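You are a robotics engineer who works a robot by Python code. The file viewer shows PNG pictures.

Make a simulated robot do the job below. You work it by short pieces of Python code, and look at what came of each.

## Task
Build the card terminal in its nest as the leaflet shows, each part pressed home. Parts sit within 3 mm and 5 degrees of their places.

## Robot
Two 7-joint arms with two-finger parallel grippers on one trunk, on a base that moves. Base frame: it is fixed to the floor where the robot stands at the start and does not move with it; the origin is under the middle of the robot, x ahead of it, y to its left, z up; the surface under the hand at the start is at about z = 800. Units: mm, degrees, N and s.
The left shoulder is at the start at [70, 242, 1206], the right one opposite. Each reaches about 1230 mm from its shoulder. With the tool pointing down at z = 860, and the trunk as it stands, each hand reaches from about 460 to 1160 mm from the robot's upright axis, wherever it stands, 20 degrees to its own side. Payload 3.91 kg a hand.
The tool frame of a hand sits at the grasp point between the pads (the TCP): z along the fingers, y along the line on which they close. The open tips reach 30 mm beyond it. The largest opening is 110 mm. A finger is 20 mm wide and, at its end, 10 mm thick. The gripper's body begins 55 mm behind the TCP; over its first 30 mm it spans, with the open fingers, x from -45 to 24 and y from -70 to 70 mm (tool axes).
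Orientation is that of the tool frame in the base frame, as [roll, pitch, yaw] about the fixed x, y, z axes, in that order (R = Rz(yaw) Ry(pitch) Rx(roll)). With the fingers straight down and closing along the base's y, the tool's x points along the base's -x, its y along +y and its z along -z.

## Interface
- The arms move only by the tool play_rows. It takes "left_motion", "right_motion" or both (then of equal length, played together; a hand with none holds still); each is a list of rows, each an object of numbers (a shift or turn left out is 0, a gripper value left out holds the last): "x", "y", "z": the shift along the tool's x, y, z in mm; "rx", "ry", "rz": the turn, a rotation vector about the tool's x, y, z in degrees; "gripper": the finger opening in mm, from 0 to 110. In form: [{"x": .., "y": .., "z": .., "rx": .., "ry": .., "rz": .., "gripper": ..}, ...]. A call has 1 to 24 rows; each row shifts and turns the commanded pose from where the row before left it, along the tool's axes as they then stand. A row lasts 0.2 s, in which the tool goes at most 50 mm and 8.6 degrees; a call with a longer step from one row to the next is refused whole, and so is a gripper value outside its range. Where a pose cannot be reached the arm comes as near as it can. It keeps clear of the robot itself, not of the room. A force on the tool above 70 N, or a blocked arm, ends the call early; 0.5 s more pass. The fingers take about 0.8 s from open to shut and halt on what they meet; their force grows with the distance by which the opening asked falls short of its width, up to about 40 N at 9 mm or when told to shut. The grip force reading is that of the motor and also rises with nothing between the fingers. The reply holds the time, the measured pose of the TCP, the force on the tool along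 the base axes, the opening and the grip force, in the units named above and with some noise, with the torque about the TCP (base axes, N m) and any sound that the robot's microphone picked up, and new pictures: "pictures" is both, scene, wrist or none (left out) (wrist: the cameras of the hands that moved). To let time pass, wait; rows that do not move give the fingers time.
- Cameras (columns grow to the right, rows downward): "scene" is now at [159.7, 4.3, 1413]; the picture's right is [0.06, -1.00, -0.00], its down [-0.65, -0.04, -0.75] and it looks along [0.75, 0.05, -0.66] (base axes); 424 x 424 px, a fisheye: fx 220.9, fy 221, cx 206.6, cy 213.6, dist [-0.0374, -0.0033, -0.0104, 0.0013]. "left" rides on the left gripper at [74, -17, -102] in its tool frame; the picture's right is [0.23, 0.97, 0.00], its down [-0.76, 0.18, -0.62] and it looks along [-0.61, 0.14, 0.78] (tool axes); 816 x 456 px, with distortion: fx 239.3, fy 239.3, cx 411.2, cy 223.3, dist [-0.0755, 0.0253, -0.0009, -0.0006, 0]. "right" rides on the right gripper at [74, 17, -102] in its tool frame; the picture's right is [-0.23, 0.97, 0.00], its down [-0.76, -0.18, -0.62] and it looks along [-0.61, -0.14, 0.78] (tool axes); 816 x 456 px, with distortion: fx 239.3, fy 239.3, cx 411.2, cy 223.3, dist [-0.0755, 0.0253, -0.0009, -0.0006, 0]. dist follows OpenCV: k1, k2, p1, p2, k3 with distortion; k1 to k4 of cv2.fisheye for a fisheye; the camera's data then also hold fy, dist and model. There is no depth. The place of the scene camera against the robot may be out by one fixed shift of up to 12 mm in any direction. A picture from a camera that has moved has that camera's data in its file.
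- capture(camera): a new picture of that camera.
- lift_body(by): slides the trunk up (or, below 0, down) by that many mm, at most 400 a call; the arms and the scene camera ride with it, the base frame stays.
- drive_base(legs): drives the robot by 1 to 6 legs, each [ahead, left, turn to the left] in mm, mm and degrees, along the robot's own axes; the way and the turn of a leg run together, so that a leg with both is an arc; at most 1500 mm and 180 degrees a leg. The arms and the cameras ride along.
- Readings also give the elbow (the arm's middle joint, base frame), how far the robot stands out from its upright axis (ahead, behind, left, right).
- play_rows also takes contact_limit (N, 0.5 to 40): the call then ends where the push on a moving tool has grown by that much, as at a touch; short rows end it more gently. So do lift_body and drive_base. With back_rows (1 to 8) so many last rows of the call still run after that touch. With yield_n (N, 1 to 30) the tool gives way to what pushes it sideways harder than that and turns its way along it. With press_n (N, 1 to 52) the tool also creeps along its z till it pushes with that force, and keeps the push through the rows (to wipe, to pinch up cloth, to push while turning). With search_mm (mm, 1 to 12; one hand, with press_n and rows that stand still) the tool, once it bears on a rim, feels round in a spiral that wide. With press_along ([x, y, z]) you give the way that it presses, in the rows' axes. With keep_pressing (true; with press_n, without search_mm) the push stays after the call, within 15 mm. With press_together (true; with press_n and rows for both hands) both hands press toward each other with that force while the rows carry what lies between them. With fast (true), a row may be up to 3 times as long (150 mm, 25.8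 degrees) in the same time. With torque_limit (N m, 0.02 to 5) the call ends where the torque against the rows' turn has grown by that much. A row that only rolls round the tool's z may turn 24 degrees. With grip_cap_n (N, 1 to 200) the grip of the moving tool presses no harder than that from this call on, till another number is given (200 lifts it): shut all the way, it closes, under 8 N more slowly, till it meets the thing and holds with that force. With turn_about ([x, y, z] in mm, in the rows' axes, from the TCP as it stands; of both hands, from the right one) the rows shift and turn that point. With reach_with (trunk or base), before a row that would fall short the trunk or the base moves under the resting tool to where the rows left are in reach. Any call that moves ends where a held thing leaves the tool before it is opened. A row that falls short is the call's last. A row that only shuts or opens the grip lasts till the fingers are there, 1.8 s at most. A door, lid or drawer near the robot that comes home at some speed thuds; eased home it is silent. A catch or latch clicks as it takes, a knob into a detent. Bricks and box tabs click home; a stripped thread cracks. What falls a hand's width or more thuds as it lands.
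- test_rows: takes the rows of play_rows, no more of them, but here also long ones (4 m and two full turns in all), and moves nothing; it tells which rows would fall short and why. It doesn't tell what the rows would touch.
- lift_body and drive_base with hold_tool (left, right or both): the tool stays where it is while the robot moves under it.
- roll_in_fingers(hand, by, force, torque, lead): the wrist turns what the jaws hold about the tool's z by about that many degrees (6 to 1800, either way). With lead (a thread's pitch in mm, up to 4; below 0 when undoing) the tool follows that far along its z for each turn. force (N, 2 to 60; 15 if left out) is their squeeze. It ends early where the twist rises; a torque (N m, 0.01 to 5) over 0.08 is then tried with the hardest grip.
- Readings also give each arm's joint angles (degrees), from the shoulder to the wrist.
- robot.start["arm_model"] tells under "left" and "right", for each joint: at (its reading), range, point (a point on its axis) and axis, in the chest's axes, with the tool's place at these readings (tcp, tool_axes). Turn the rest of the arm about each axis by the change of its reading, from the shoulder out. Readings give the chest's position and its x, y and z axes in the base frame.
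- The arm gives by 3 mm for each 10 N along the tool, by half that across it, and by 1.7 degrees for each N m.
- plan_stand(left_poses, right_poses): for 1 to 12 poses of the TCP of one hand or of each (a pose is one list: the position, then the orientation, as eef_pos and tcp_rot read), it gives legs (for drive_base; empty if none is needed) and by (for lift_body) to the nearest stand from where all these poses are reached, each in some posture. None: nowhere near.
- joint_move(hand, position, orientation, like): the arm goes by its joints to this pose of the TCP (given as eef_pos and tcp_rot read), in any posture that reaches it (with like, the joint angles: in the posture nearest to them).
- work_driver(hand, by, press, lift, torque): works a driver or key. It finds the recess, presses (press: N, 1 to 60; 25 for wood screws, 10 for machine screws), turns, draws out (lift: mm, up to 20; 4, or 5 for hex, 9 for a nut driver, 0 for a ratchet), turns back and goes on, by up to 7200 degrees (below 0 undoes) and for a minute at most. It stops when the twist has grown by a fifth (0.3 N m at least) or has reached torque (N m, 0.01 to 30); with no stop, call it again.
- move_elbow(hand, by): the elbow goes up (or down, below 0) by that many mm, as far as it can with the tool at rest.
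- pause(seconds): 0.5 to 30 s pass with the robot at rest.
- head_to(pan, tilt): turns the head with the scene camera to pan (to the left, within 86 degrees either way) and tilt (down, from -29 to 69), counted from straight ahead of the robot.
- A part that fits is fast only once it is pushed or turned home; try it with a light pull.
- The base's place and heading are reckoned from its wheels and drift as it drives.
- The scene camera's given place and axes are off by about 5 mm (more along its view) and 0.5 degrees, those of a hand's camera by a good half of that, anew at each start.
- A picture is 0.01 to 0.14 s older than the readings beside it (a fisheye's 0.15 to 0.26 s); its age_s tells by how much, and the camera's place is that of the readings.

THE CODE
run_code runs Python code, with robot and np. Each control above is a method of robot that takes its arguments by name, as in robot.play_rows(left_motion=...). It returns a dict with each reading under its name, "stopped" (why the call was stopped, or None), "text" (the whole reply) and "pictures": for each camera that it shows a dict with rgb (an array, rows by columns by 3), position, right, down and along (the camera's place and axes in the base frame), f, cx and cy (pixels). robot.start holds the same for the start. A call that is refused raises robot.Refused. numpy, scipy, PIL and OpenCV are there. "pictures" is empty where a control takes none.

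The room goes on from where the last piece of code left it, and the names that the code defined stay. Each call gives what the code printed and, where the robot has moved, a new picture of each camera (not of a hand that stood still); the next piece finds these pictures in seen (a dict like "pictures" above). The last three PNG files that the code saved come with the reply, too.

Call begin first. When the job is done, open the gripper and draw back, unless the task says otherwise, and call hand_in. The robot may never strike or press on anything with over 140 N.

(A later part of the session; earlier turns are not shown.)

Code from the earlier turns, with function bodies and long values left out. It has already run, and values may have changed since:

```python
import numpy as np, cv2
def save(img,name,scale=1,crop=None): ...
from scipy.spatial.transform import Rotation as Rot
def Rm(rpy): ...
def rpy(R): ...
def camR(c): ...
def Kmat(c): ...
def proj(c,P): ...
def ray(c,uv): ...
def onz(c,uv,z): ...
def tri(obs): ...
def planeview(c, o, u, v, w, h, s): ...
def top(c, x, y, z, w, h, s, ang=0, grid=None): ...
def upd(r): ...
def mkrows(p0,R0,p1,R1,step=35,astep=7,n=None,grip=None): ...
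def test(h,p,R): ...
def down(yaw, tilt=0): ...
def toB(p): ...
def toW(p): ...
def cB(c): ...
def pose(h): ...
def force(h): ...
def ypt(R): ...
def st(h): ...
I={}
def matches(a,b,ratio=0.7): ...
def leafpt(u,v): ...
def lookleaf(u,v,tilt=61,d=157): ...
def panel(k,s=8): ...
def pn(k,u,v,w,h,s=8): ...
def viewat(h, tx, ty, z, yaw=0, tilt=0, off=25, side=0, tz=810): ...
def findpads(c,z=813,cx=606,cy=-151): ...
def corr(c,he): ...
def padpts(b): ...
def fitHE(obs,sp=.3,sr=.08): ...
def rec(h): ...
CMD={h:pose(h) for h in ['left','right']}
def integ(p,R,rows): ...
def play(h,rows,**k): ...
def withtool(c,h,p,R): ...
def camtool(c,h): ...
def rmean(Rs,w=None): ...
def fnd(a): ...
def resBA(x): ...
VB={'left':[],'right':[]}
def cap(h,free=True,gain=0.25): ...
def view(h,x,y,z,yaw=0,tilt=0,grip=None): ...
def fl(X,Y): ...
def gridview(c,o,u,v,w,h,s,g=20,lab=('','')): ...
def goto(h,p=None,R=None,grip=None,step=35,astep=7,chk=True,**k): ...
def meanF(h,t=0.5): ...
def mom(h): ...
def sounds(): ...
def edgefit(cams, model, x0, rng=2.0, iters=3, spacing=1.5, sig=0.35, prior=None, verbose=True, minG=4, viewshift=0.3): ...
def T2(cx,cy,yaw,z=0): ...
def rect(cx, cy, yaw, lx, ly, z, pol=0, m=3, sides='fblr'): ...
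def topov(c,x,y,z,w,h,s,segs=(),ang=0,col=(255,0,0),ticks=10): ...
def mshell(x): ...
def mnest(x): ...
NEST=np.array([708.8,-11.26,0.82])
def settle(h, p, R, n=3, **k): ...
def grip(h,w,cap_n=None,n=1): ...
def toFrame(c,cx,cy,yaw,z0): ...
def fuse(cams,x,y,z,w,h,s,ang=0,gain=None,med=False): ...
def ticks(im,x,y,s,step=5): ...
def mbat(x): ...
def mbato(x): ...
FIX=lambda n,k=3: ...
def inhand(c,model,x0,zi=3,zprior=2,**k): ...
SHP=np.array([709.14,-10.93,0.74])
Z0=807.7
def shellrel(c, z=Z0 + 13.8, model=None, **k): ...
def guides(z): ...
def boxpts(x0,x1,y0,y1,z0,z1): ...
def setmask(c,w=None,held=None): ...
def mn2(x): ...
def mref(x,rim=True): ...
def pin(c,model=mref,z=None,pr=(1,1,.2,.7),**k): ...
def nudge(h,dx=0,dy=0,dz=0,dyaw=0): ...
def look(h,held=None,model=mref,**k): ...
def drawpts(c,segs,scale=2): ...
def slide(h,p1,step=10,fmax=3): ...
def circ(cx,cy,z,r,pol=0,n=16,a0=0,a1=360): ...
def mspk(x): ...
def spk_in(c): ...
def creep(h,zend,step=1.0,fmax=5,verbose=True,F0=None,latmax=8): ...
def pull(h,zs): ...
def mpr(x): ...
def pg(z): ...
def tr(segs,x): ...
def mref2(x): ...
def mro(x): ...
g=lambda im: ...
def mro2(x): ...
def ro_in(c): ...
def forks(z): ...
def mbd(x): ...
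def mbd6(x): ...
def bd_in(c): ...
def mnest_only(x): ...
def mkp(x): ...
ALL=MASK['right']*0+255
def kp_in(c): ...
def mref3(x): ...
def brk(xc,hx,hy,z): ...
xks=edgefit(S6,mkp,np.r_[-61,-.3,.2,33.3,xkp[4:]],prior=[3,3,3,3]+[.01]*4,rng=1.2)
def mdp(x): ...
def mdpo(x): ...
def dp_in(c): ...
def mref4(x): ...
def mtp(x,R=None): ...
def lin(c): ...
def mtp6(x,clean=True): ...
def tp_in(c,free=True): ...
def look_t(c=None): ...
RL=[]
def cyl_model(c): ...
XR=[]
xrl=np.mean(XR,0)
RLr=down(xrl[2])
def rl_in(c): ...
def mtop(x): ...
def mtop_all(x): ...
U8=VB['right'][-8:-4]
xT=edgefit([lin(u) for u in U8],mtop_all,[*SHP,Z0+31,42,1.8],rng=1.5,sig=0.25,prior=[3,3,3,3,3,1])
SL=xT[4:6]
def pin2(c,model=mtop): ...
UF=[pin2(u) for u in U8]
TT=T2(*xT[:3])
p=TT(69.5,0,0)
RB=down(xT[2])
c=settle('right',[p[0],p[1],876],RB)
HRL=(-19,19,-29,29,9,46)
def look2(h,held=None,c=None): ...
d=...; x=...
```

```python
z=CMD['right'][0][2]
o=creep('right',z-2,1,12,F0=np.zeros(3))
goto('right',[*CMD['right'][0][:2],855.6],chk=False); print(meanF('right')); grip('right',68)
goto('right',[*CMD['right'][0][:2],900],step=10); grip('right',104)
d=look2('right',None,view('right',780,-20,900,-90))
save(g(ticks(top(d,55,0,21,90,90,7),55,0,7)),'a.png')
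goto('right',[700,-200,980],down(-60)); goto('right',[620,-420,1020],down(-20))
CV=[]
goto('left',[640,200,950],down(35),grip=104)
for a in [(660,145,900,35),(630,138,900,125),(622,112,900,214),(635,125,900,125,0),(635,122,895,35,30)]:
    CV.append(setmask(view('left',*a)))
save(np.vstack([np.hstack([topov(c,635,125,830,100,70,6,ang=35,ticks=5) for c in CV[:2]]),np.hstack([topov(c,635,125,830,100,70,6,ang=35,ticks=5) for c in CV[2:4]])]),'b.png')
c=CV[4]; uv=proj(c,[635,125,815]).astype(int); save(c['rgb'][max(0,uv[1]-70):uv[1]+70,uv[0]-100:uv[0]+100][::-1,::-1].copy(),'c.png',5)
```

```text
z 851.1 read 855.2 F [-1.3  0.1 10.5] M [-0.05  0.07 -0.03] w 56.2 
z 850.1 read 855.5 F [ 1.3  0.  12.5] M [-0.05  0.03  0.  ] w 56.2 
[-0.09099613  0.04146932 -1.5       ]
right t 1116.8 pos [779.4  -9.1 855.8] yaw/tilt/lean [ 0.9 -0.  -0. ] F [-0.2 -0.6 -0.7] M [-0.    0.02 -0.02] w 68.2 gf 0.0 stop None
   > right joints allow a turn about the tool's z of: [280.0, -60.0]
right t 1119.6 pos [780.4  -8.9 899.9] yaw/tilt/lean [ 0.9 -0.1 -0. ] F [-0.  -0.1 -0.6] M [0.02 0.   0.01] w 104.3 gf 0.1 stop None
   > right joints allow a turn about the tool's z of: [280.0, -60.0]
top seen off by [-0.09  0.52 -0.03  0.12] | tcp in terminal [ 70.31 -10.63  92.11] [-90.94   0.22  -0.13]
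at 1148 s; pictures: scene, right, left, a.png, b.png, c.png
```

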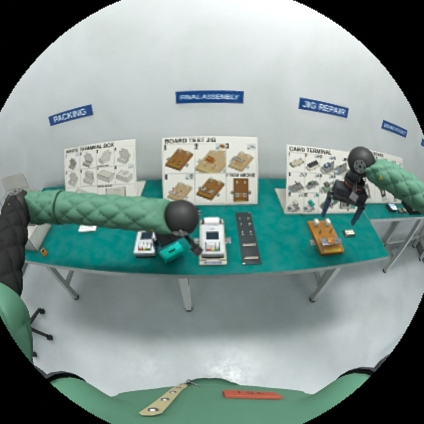

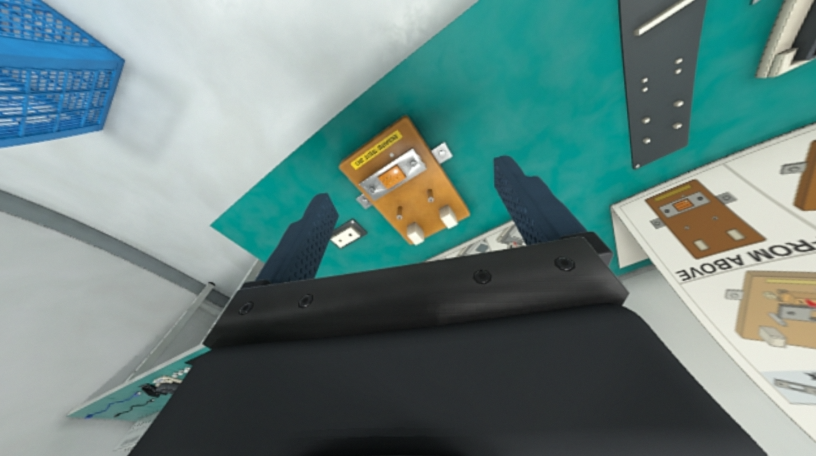

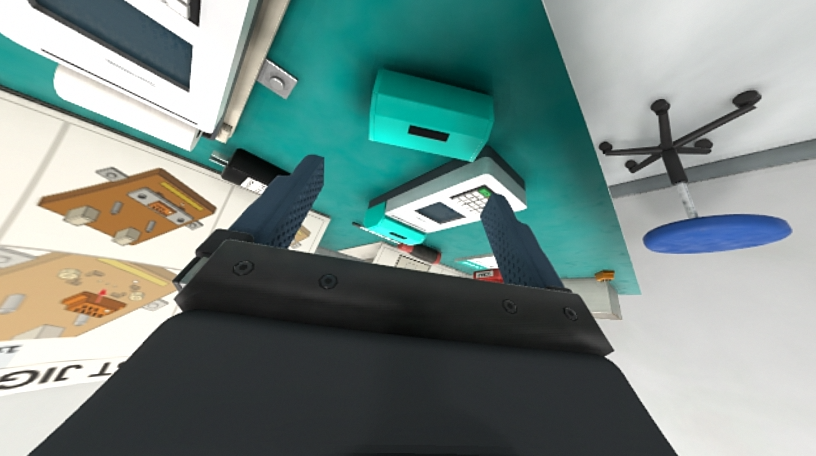

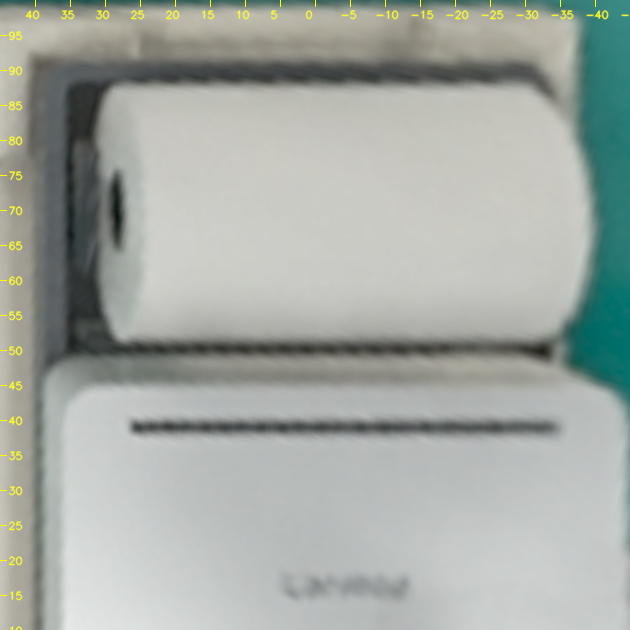

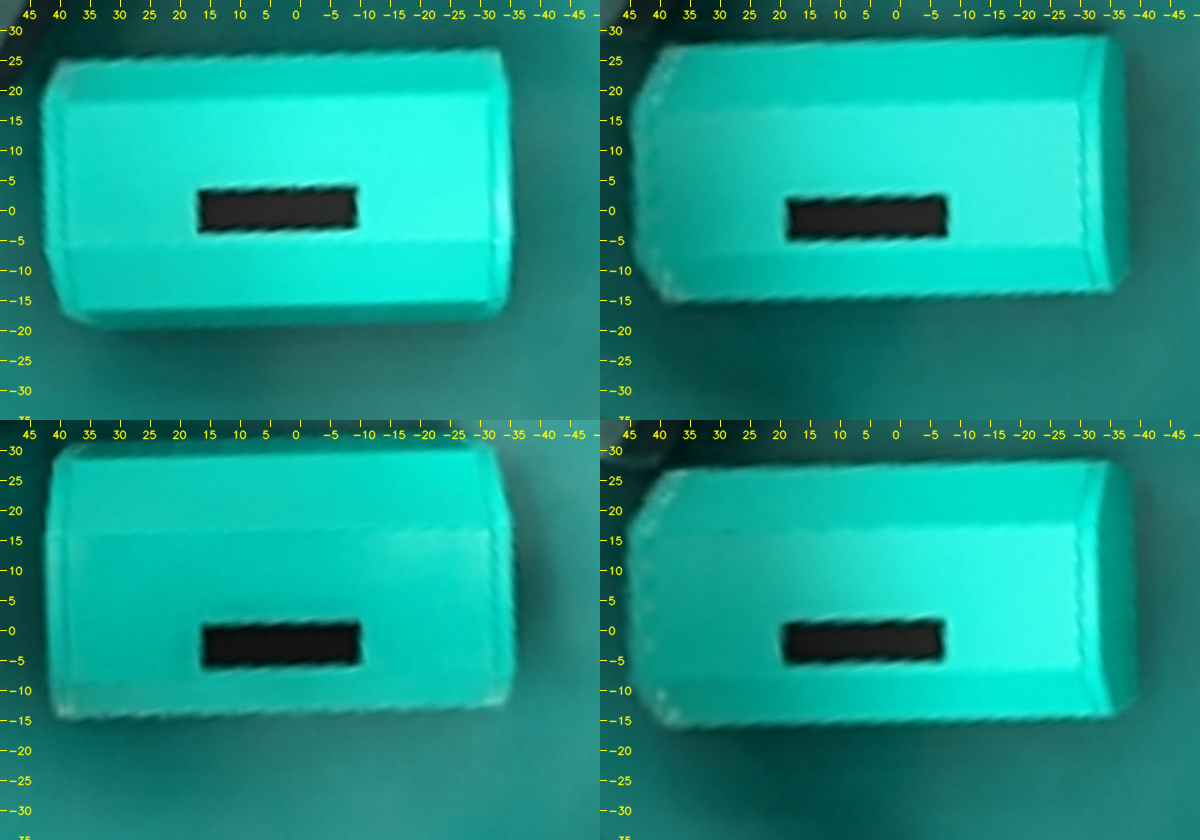

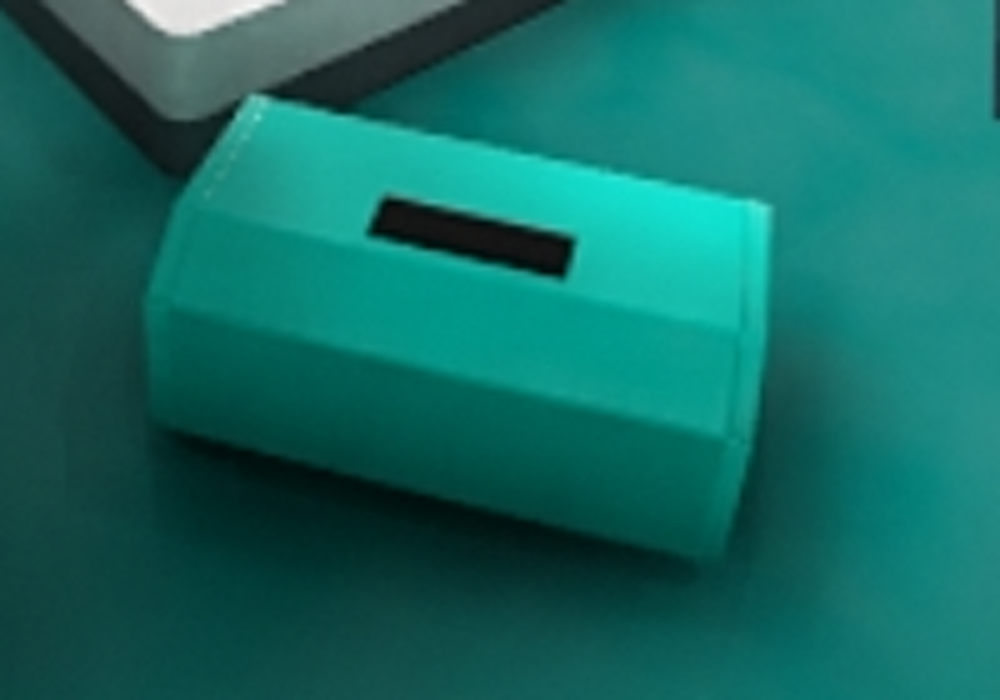

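```python
p=T2(635,125,35)(-1.5,3.7,0)
def mtab(x): return rect(x[0],x[1],x[2],x[4],x[5],x[3],-1,1)
xtab=edgefit([lin(c) for c in CV[:4]],mtab,[p[0],p[1],36.3,833.5,7,26],rng=2,iters=4,sig=0.25)
CF=[]
for c in CV[:4]:
    x=edgefit([lin(c)],mtab,xtab,prior=[2,2,.01,.01,.01,.01],viewshift=0,rng=1.2,sig=0.25,verbose=False); CF.append(toFrame(c,x[0],x[1],x[2],800)); print(np.round(CF[-1]['position'],1))
zt=xtab[3]-800
save(np.vstack([np.hstack([ticks(top(d,7,0,z,88,56,6.3),7,0,6.3) for d in CF[:3]]) for z in (zt,zt-9,3)]),'a.png')
```

```text
fit [632.15 127.44  36.44 834.58   6.98  26.05] n [38, 38, 38, 38] med res mm 0.09 shift [0.59 0.09 0.04]
[-43.9 -15.5 201.6]
[ 17.3 -66.2 201.8]
[ 58.9   6.5 202.3]
[ 13.7 -79.  203.1]
at 1148 s; pictures: a.png
```

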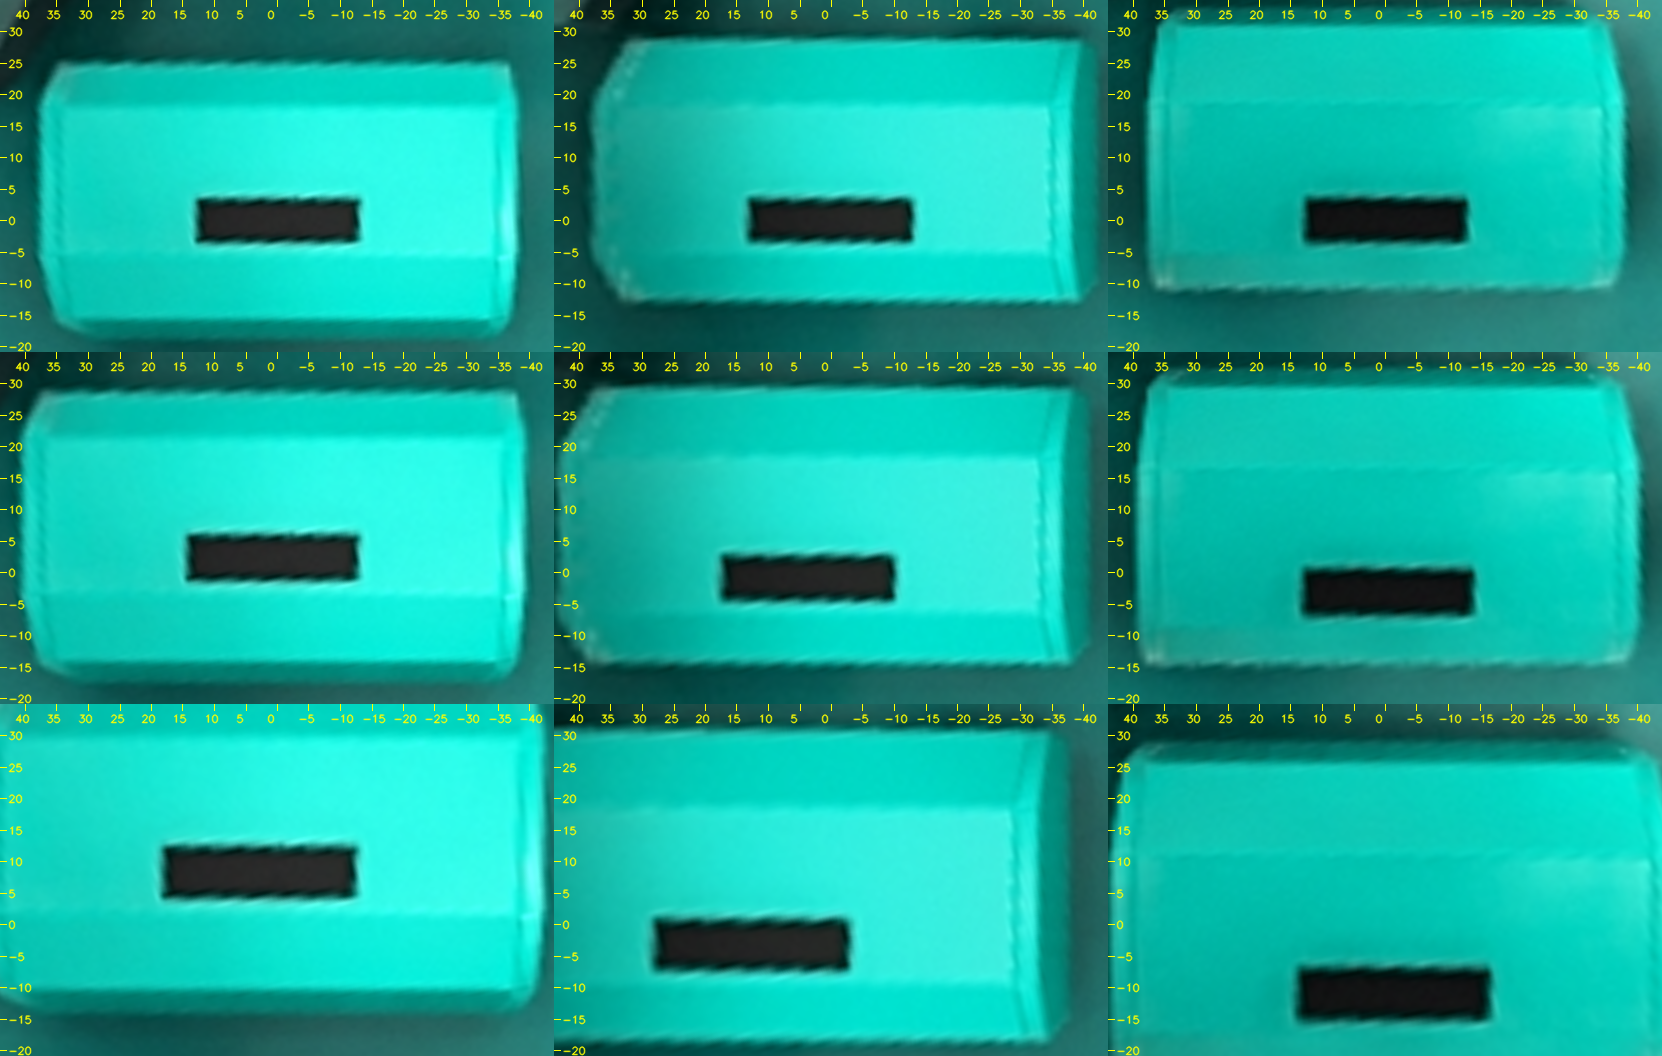

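```python
pc=T2(*xtab[:3])(7.35,0,0); RC=down(xtab[2])
goto('left',[pc[0],pc[1],895],RC,grip=90)
c=settle('left',[pc[0],pc[1],870],RC)
x=inhand(lin(setmask(c)),mtab,xtab,rng=1.5,zprior=.5,sig=0.25)
o=creep('left',842,4,2.5)
c=setmask(cap('left')); x=inhand(lin(c),mtab,xtab,rng=1.5,zprior=.5,sig=0.25)
grip('left',0,20)
goto('left',[pc[0],pc[1],865],step=6); upd(robot.pause(seconds=0.5)); c=cap('left')
def mcv(x):
    T=T2(*x[:3]); p=T(-7.35,0,0); q=T(-0.9,0,0)
    return rect(p[0],p[1],x[2],6.98,26.05,x[3],-1,1)+rect(q[0],q[1],x[2],23.7,76,x[3]-0.3,1,2,'lr')
def cv_in(c,zp=2):
    y=ypt(c['tR']); c=lin(c); c['mask']=ALL
    return inhand(c,mcv,np.r_[c['tp'][:2],y[0],c['tp'][2]-7.6],rng=1.5,zprior=zp,sig=0.25)
x=cv_in(c); x=cv_in(c,.01)
save(topov(c,*x[:2],x[3],100,70,9,mcv(x)+rect(*x[:3],43.5,76,x[3]-31.3,m=0,sides='b')+rect(*x[:3],43.5,76,x[3]-9,m=0,sides='b'),ang=x[2],ticks=5),'a.png')
```

```text
fit [631.85 127.53  36.69 834.6    6.98  26.05] n [38] med res mm 0.10 shift [0. 0. 0.]
in hand (fwd,left,up) [ -7.48   0.56 -35.69] dyaw 0.01 tilt/lean [ 0.16 -0.22]
z 854.0 read 853.3 F [-1.1 -0.4  1.5] M [-0.    0.01  0.03] w 89.6 
z 846.0 read 845.7 F [0.4 1.6 1.5] M [0.03 0.02 0.  ] w 89.6 
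fit [631.98 127.56  36.82 834.65   6.98  26.05] n [38] med res mm 0.19 shift [0. 0. 0.]
in hand (fwd,left,up) [-7.87  0.99 -7.33] dyaw 0.05 tilt/lean [ 0.16 -0.12]
left t 1165.7 pos [639.5 131.  841.8] yaw/tilt/lean [36.7 -0.1 -0.2] F [-1.  -1.4  0.8] M [-0.02 -0.05 -0.01] w 75.1 gf 18.3 stop None
   > left joints allow a turn about the tool's z of: [100.0, -250.0]
fit [636.98 132.47  36.41 856.56] n [63] med res mm 0.19 shift [0. 0. 0.]
in hand (fwd,left,up) [-0.15  0.32 -7.83] dyaw -0.26 tilt/lean [-0.14 -0.09]
fit [636.9  132.35  36.4  856.78] n [63] med res mm 0.19 shift [0. 0. 0.]
in hand (fwd,left,up) [-0.29  0.27 -7.6 ] dyaw -0.27 tilt/lean [-0.14 -0.09]
at 1167 s; pictures: scene, left, a.png
```

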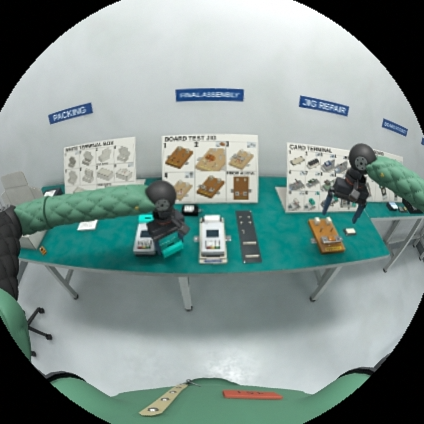

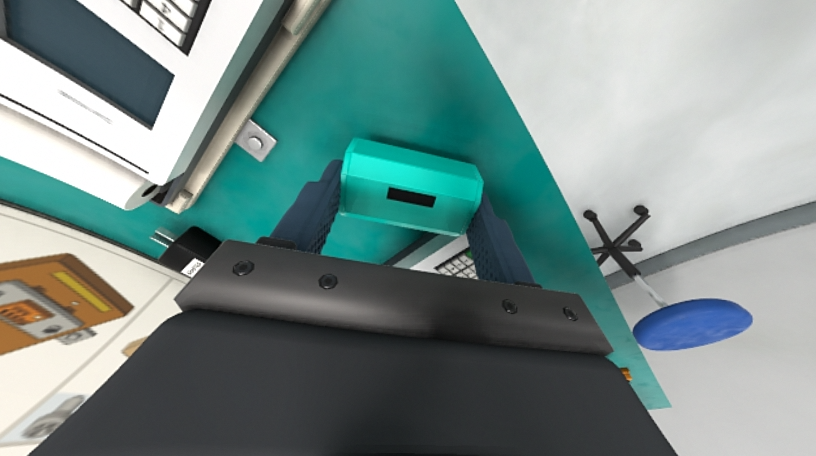

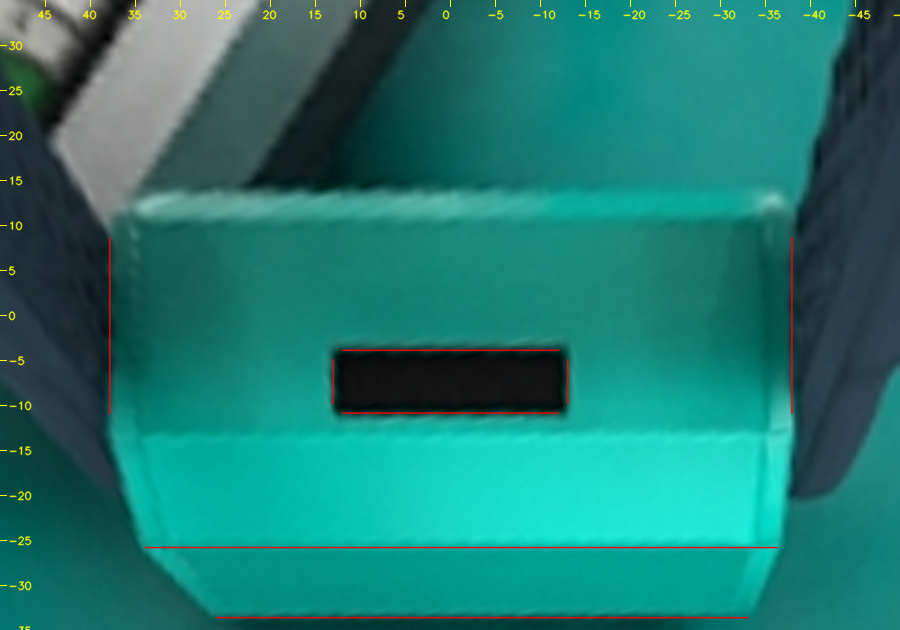

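```python
goto('left',[pc[0],pc[1],915],step=15); p=TT(70.5,-0.2,0); RB=down(xT[2]+0.1)
goto('left',[p[0],p[1],915],RB,step=25)
c=settle('left',[p[0],p[1],892],RB)
HC=(-23,23,-39,39,6,43)
d=look2('left',HC,c); x=cv_in(d,.01)
nudge('left',70.25-x[0],-x[1],-8,0); d=look2('left',HC); x=cv_in(d,.01)
save(topov(d,45,0,31.8,100,110,7,rect(-22,0,0,140,76,31.8,m=0)+rect(70.25,0,0,43.5,76,d['tp'][2]-39,m=0,sides='b')),'a.png')
```

```text
top seen off by [ 0.12  0.44 -0.03 -0.26] | tcp in terminal [70.17 -0.71 85.21] [0.15 0.06 0.26]
fit [69.89 -0.38 -0.17 77.61] n [58] med res mm 0.12 shift [0. 0. 0.]
in hand (fwd,left,up) [-0.27  0.33 -7.6 ] dyaw -0.33 tilt/lean [0.06 0.26]
top seen off by [ 0.06  0.32 -0.08 -0.16] | tcp in terminal [70.96 -0.34 77.05] [0.11 0.05 0.26]
fit [70.7  -0.01 -0.26 69.45] n [57] med res mm 0.11 shift [0. 0. 0.]
in hand (fwd,left,up) [-0.26  0.33 -7.6 ] dyaw -0.37 tilt/lean [0.05 0.26]
at 1176 s; pictures: scene, left, a.png
```

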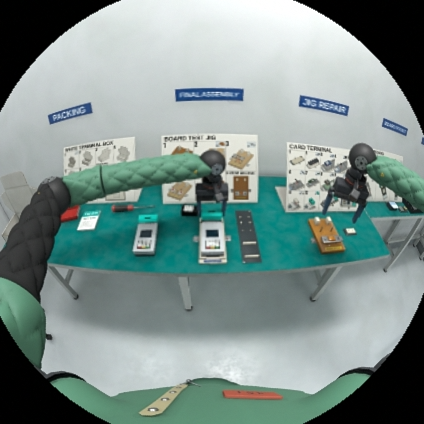

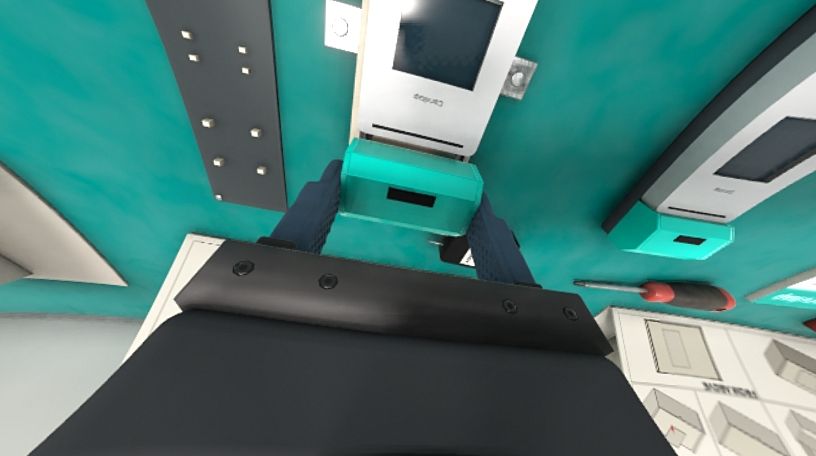

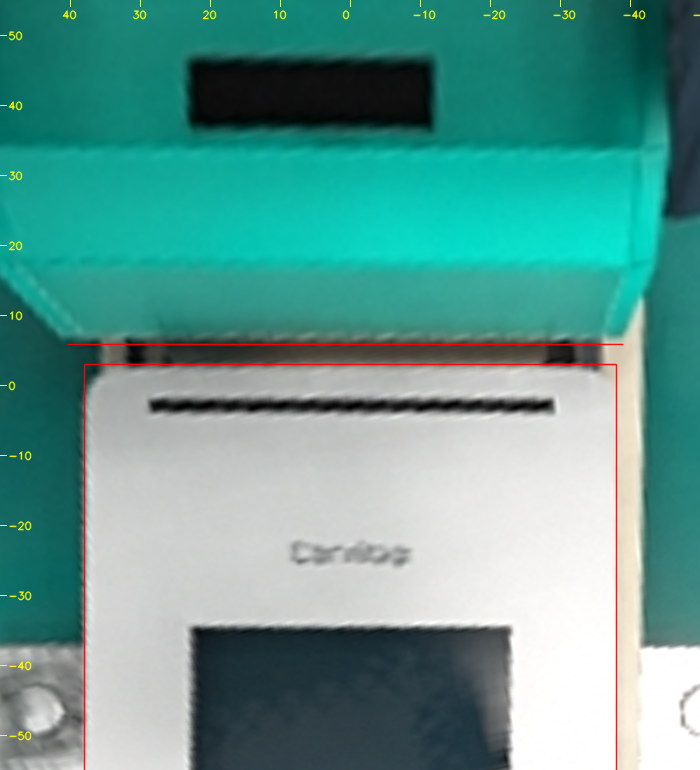

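```python
nudge('left',-0.35,0,-2,0.1); d=look2('left',HC); x=cv_in(d,.01)
z=CMD['left'][0][2]
o=creep('left',z-14,1,5); d=look2('left',HC); x=cv_in(d,.01)
if o[-1,3]<3 and abs(x[0]-70.25)<0.8 and abs(x[1])<0.7:
    z=CMD['left'][0][2]
    o=creep('left',z-14,0.8,9); d=look2('left',HC); x=cv_in(d,.01)
```

```text
top seen off by [ 0.27  0.43 -0.07 -0.03] | tcp in terminal [70.06 -0.1  75.4 ] [0.14 0.04 0.28]
fit [69.81  0.24 -0.25 67.8 ] n [58] med res mm 0.10 shift [0. 0. 0.]
in hand (fwd,left,up) [-0.25  0.34 -7.6 ] dyaw -0.39 tilt/lean [0.04 0.28]
z 879.1 read 880.8 F [-1.   0.4 -2.1] M [-0.02 -0.02 -0.01] w 75.1 
top seen off by [ 0.13  0.93 -0.02 -0.19] | tcp in terminal [69.93 -0.12 61.26] [0.16 0.02 0.26]
fit [69.67  0.22 -0.13 53.66] n [57] med res mm 0.11 shift [0. 0. 0.]
in hand (fwd,left,up) [-0.26  0.34 -7.6 ] dyaw -0.30 tilt/lean [0.02 0.26]
z 863.3 read 864.1 F [-1.3  1.4  0.7] M [0.03 0.01 0.  ] w 75.1 
z 862.5 read 864.3 F [-1.4  1.1 -0.7] M [0.01 0.   0.04] w 75.1 
z 860.1 read 862.7 F [-0.8 -0.2  3.5] M [ 0.09  0.   -0.03] w 75.1 
z 859.3 read 859.6 F [-1.9 -0.2 -0.3] M [-0.03  0.   -0.01] w 75.1 
z 857.7 read 859.2 F [-0.2  0.4  3.4] M [0.01 0.05 0.  ] w 75.1 
z 856.9 read 859.2 F [-1.1  0.5  3.8] M [-0.04  0.07  0.  ] w 75.1 
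z 856.1 read 859.2 F [-1.6 -0.4  5.2] M [-0.02  0.12 -0.01] w 75.1 
z 855.3 read 859.1 F [-2.8  0.2  8.1] M [0.   0.13 0.01] w 75.1 
z 854.5 read 859.1 F [-2.1  1.3 10.8] M [0.01 0.16 0.  ] w 75.1 
top seen off by [ 0.64  0.48 -0.01 -0.43] | tcp in terminal [69.99  0.04 51.8 ] [ 0.09 -0.16 -0.11]
fit [69.73  0.28 -0.22 44.2 ] n [58] med res mm 0.10 shift [0. 0. 0.]
in hand (fwd,left,up) [-0.26  0.24 -7.6 ] dyaw -0.30 tilt/lean [-0.16 -0.11]
at 1207 s; pictures: scene, left
```

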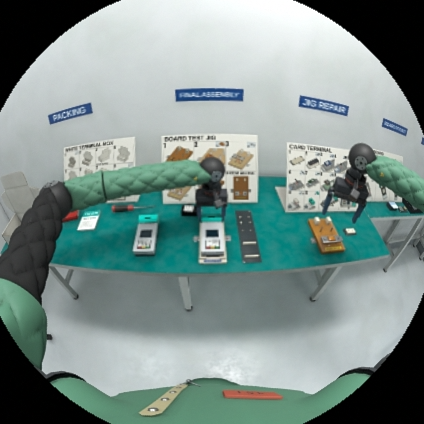

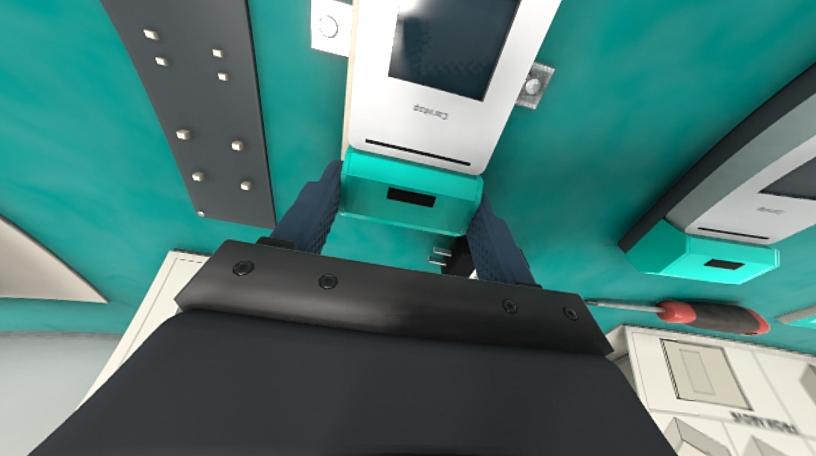

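```python
z=CMD['left'][0][2]
o=creep('left',z-9,1,25,F0=np.zeros(3)); d=look2('left',HC); x=cv_in(d)
```

```text
z 853.5 read 859.1 F [-1.5  0.9 12.4] M [-0.02  0.18  0.  ] w 75.1 ['heard: snap']
z 852.5 read 859.1 F [-2.4  0.3 15.5] M [-0.03  0.19 -0.03] w 75.1 
z 851.5 read 859.1 F [-2.1  1.1 16.8] M [ 0.04  0.17 -0.01] w 75.1 
z 850.5 read 859.4 F [-2.4  0.8 19.5] M [ 0.05  0.19 -0.05] w 75.1 
z 849.5 read 859.1 F [-4.4  0.2 22.2] M [ 0.07  0.13 -0.01] w 75.1 
z 848.5 read 859.1 F [-3.9  1.4 20. ] M [ 0.07  0.12 -0.02] w 75.1 
z 847.5 read 857.7 F [-4.1  0.9 21.6] M [ 0.08  0.06 -0.01] w 75.1 
z 846.5 read 858.2 F [-4.   1.7 21.8] M [ 0.08  0.07 -0.04] w 75.1 
z 845.5 read 857.1 F [-4.3  0.6 22.7] M [0.07 0.08 0.02] w 75.1 
top seen off by [ 1.2   0.25 -0.01  0.24] | tcp in terminal [70.46 -0.08 49.07] [ 0.15  0.05 -0.02]
fit [69.87  0.17 -0.09 44.16] n [56] med res mm 0.11 shift [0. 0. 0.]
in hand (fwd,left,up) [-0.58  0.25 -4.91] dyaw -0.25 tilt/lean [ 0.05 -0.02]
at 1215 s; pictures: scene
```

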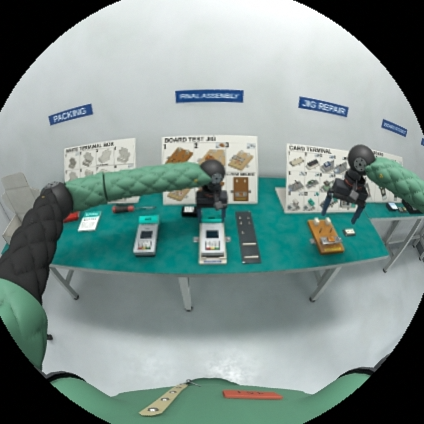

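```python
goto('left',[*CMD['left'][0][:2],856.8],chk=False); print(meanF('left')); grip('left',90)
goto('left',[*CMD['left'][0][:2],910],step=10); grip('left',110)
FV=[]
for a in [(720,-5,915,0),(720,10,915,90),(700,-15,915,179)]:
    FV.append(setmask(view('left',*a)))
xF=edgefit([lin(u) for u in FV],mtop,xT[:4],rng=1.5,sig=0.25); print('terminal vs nest',np.round(xF[:3]-NEST,2),'face height',xF[3]-Z0)
FF=[toFrame(u,*xF[:3],Z0) for u in FV]
xc=edgefit([lin(u) for u in FF],lambda x:mcv(x)[:4],[70,0,0,44.3],rng=1.5,sig=0.25)
xk2=edgefit(FF,mkp,xks,prior=[3,3,3,3]+[.01]*4,rng=1.2)
save(np.hstack([ticks(top(d,-5,0,28,110,230,4.6),-5,0,4.6,10) for d in FF]),'a.png')
goto('left',[710,-5,920],down(90))
c=view('left',712,-15,895,90,42)
uv=proj(c,[709,-11,822]).astype(int); save(c['rgb'][0:220,200:640][::-1,::-1].copy(),'b.png',3.5)
goto('left',[700,20,960],down(60)); goto('left',[640,150,960],down(0))
c=view('left',700,110,960,0,10); save(c['rgb'][0:260][::-1,::-1].copy(),'c.png',2)
```

```text
[ 0.79930439 -3.55121282 -4.1       ]
left t 1218.5 pos [780.2 -10.  856.6] yaw/tilt/lean [ 1.   0.1 -0.3] F [-0.1  0.4  0.2] M [0.02 0.01 0.03] w 90.3 gf 0.1 stop None
   > left joints allow a turn about the tool's z of: [60.0, -300.0]
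left t 1221.2 pos [778.5  -9.5 910. ] yaw/tilt/lean [ 0.9  0.1 -0.2] F [-0.4 -0.5 -0.2] M [ 0.    0.   -0.04] w 110.0 gf 0.0 stop None
   > left joints allow a turn about the tool's z of: [60.0, -290.0]
fit [709.16 -11.05   0.76 840.1 ] n [352, 345, 347] med res mm 0.20 shift [0.51 0.84 1.27]
terminal vs nest [ 0.36  0.21 -0.06] face height 32.40016455185207
fit [69.8   0.21 -0.09 44.69] n [38, 38, 38] med res mm 0.10 shift [0.1  0.12 0.05]
fit [-61.04   0.35   0.2   32.66   7.29  14.99   5.96  13.48] n [234, 234, 230] med res mm 0.10 shift [0.05 0.11 0.08]
at 1241 s; pictures: scene, left, a.png, b.png, c.png
```

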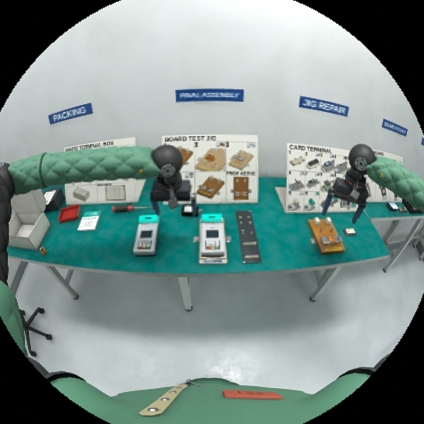

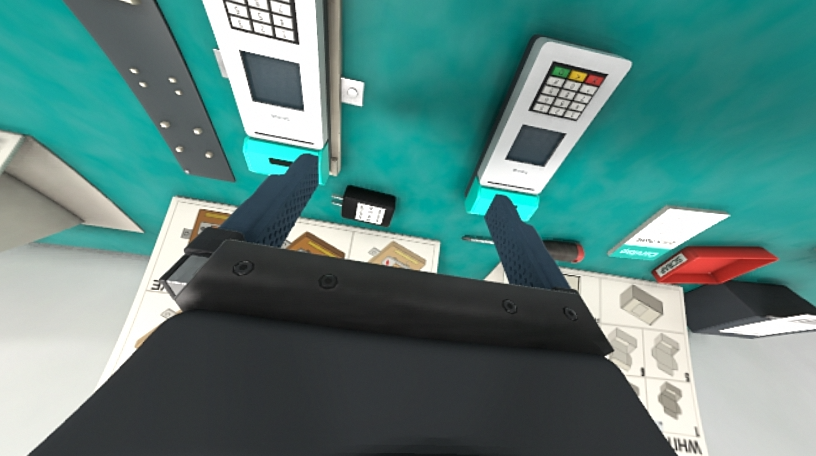

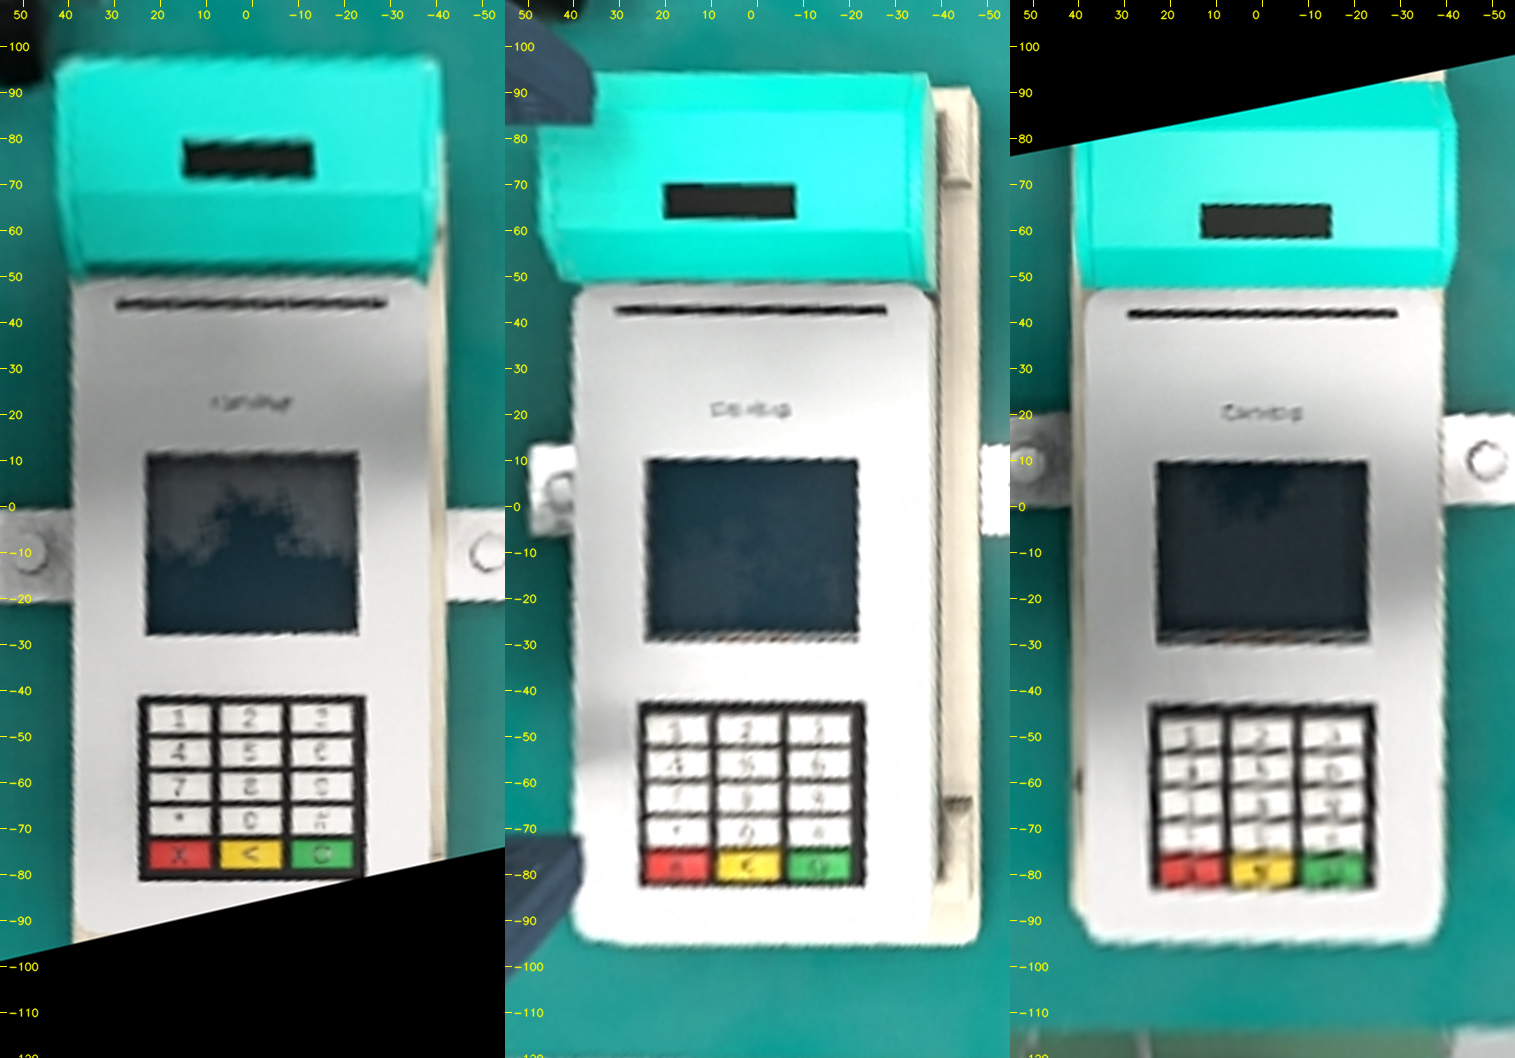

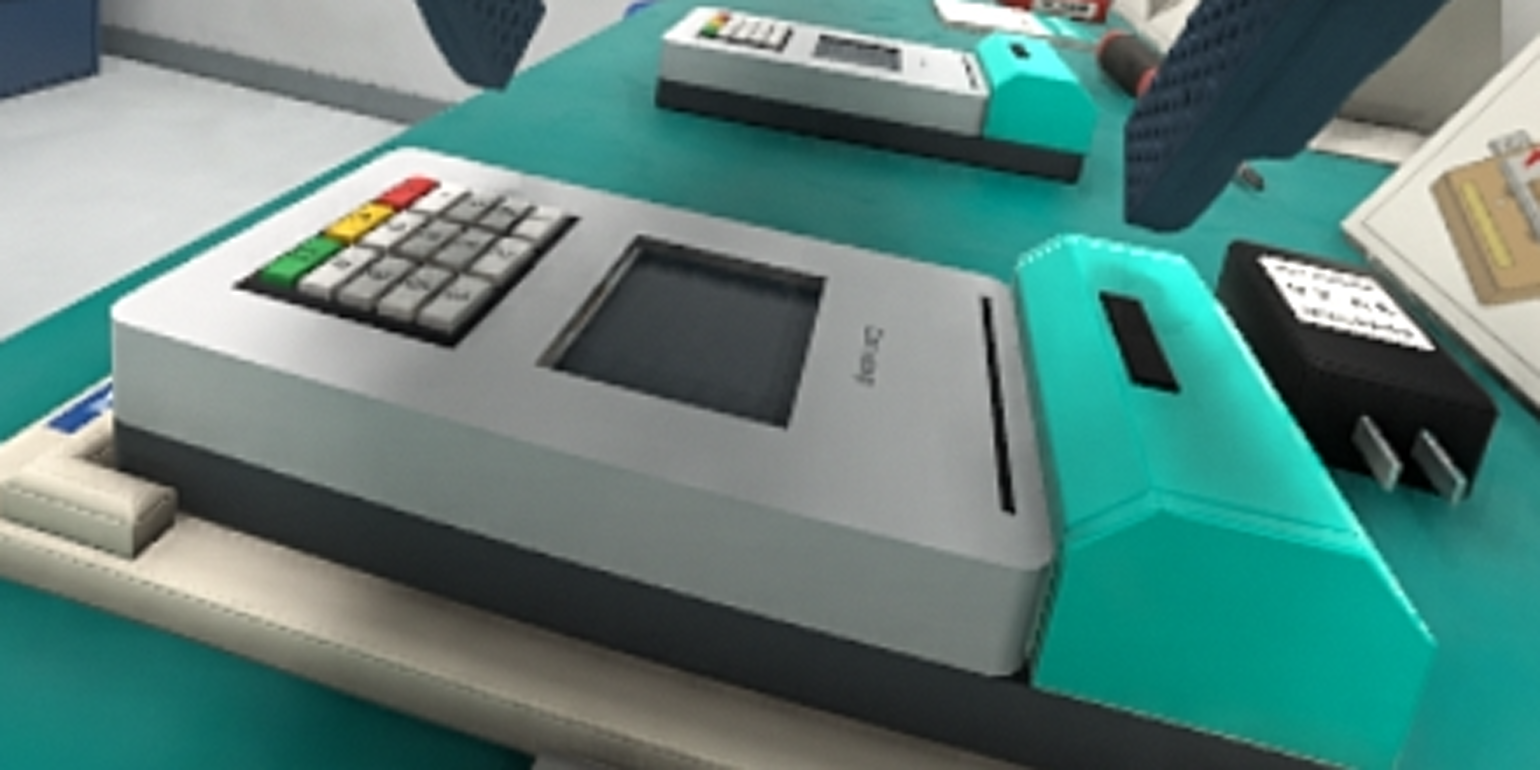

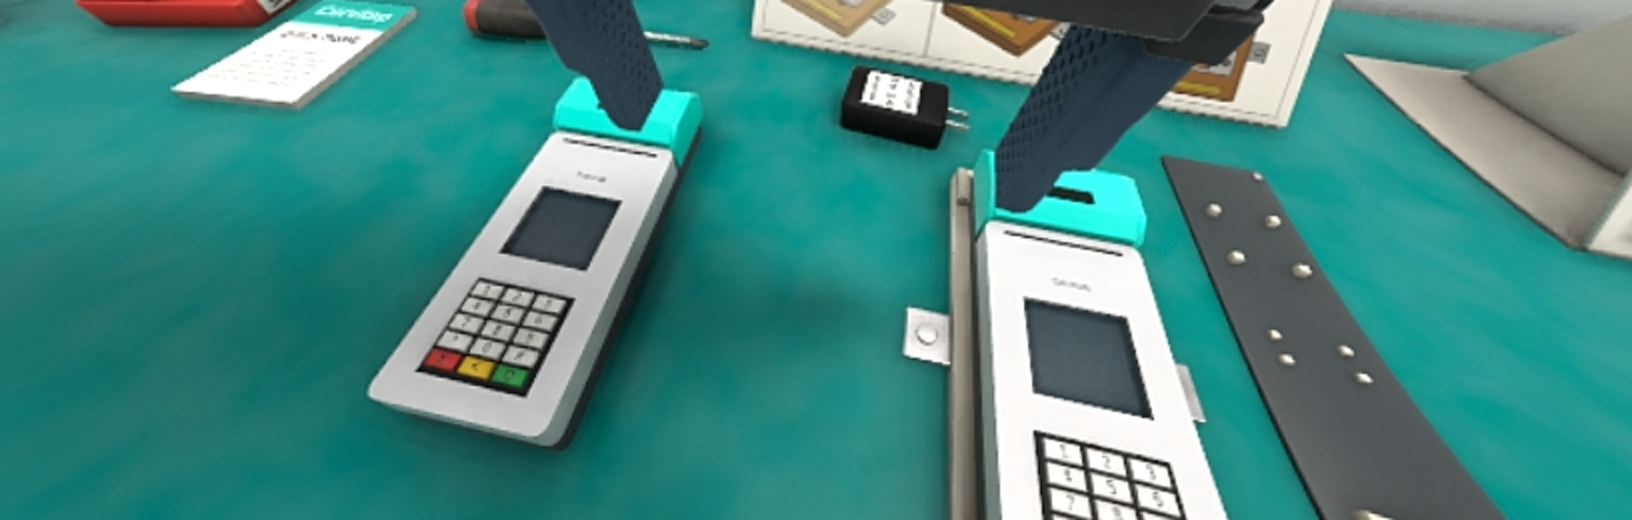

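```python
goto('left',[600,330,1100],down(0),grip=110); goto('right',[600,-400,1100],down(0),grip=110)
upd(robot.pause(seconds=2)); st('left'); st('right')
s=cap('scene')
save(np.vstack([top(I['s1'],800,50,800,1900,600,0.8),top(s,800,50,800,1900,600,0.8)]),'a.png')
```

```text
left t 1245.9 pos [ 599.5  331.6 1099.5] yaw/tilt/lean [-0.2  0.1  0.2] F [ 0.5 -0.3  0.4] M [-0.02  0.03 -0.06] w 110.0 gf 0.1 stop None
right t 1245.9 pos [ 596.8 -400.7 1098.4] yaw/tilt/lean [0.  0.2 0.3] F [-0.1 -0.3  0.4] M [ 0.01  0.   -0.03] w 110.2 gf 0.1 stop None
at 1246 s; pictures: scene, right, left, a.png
```

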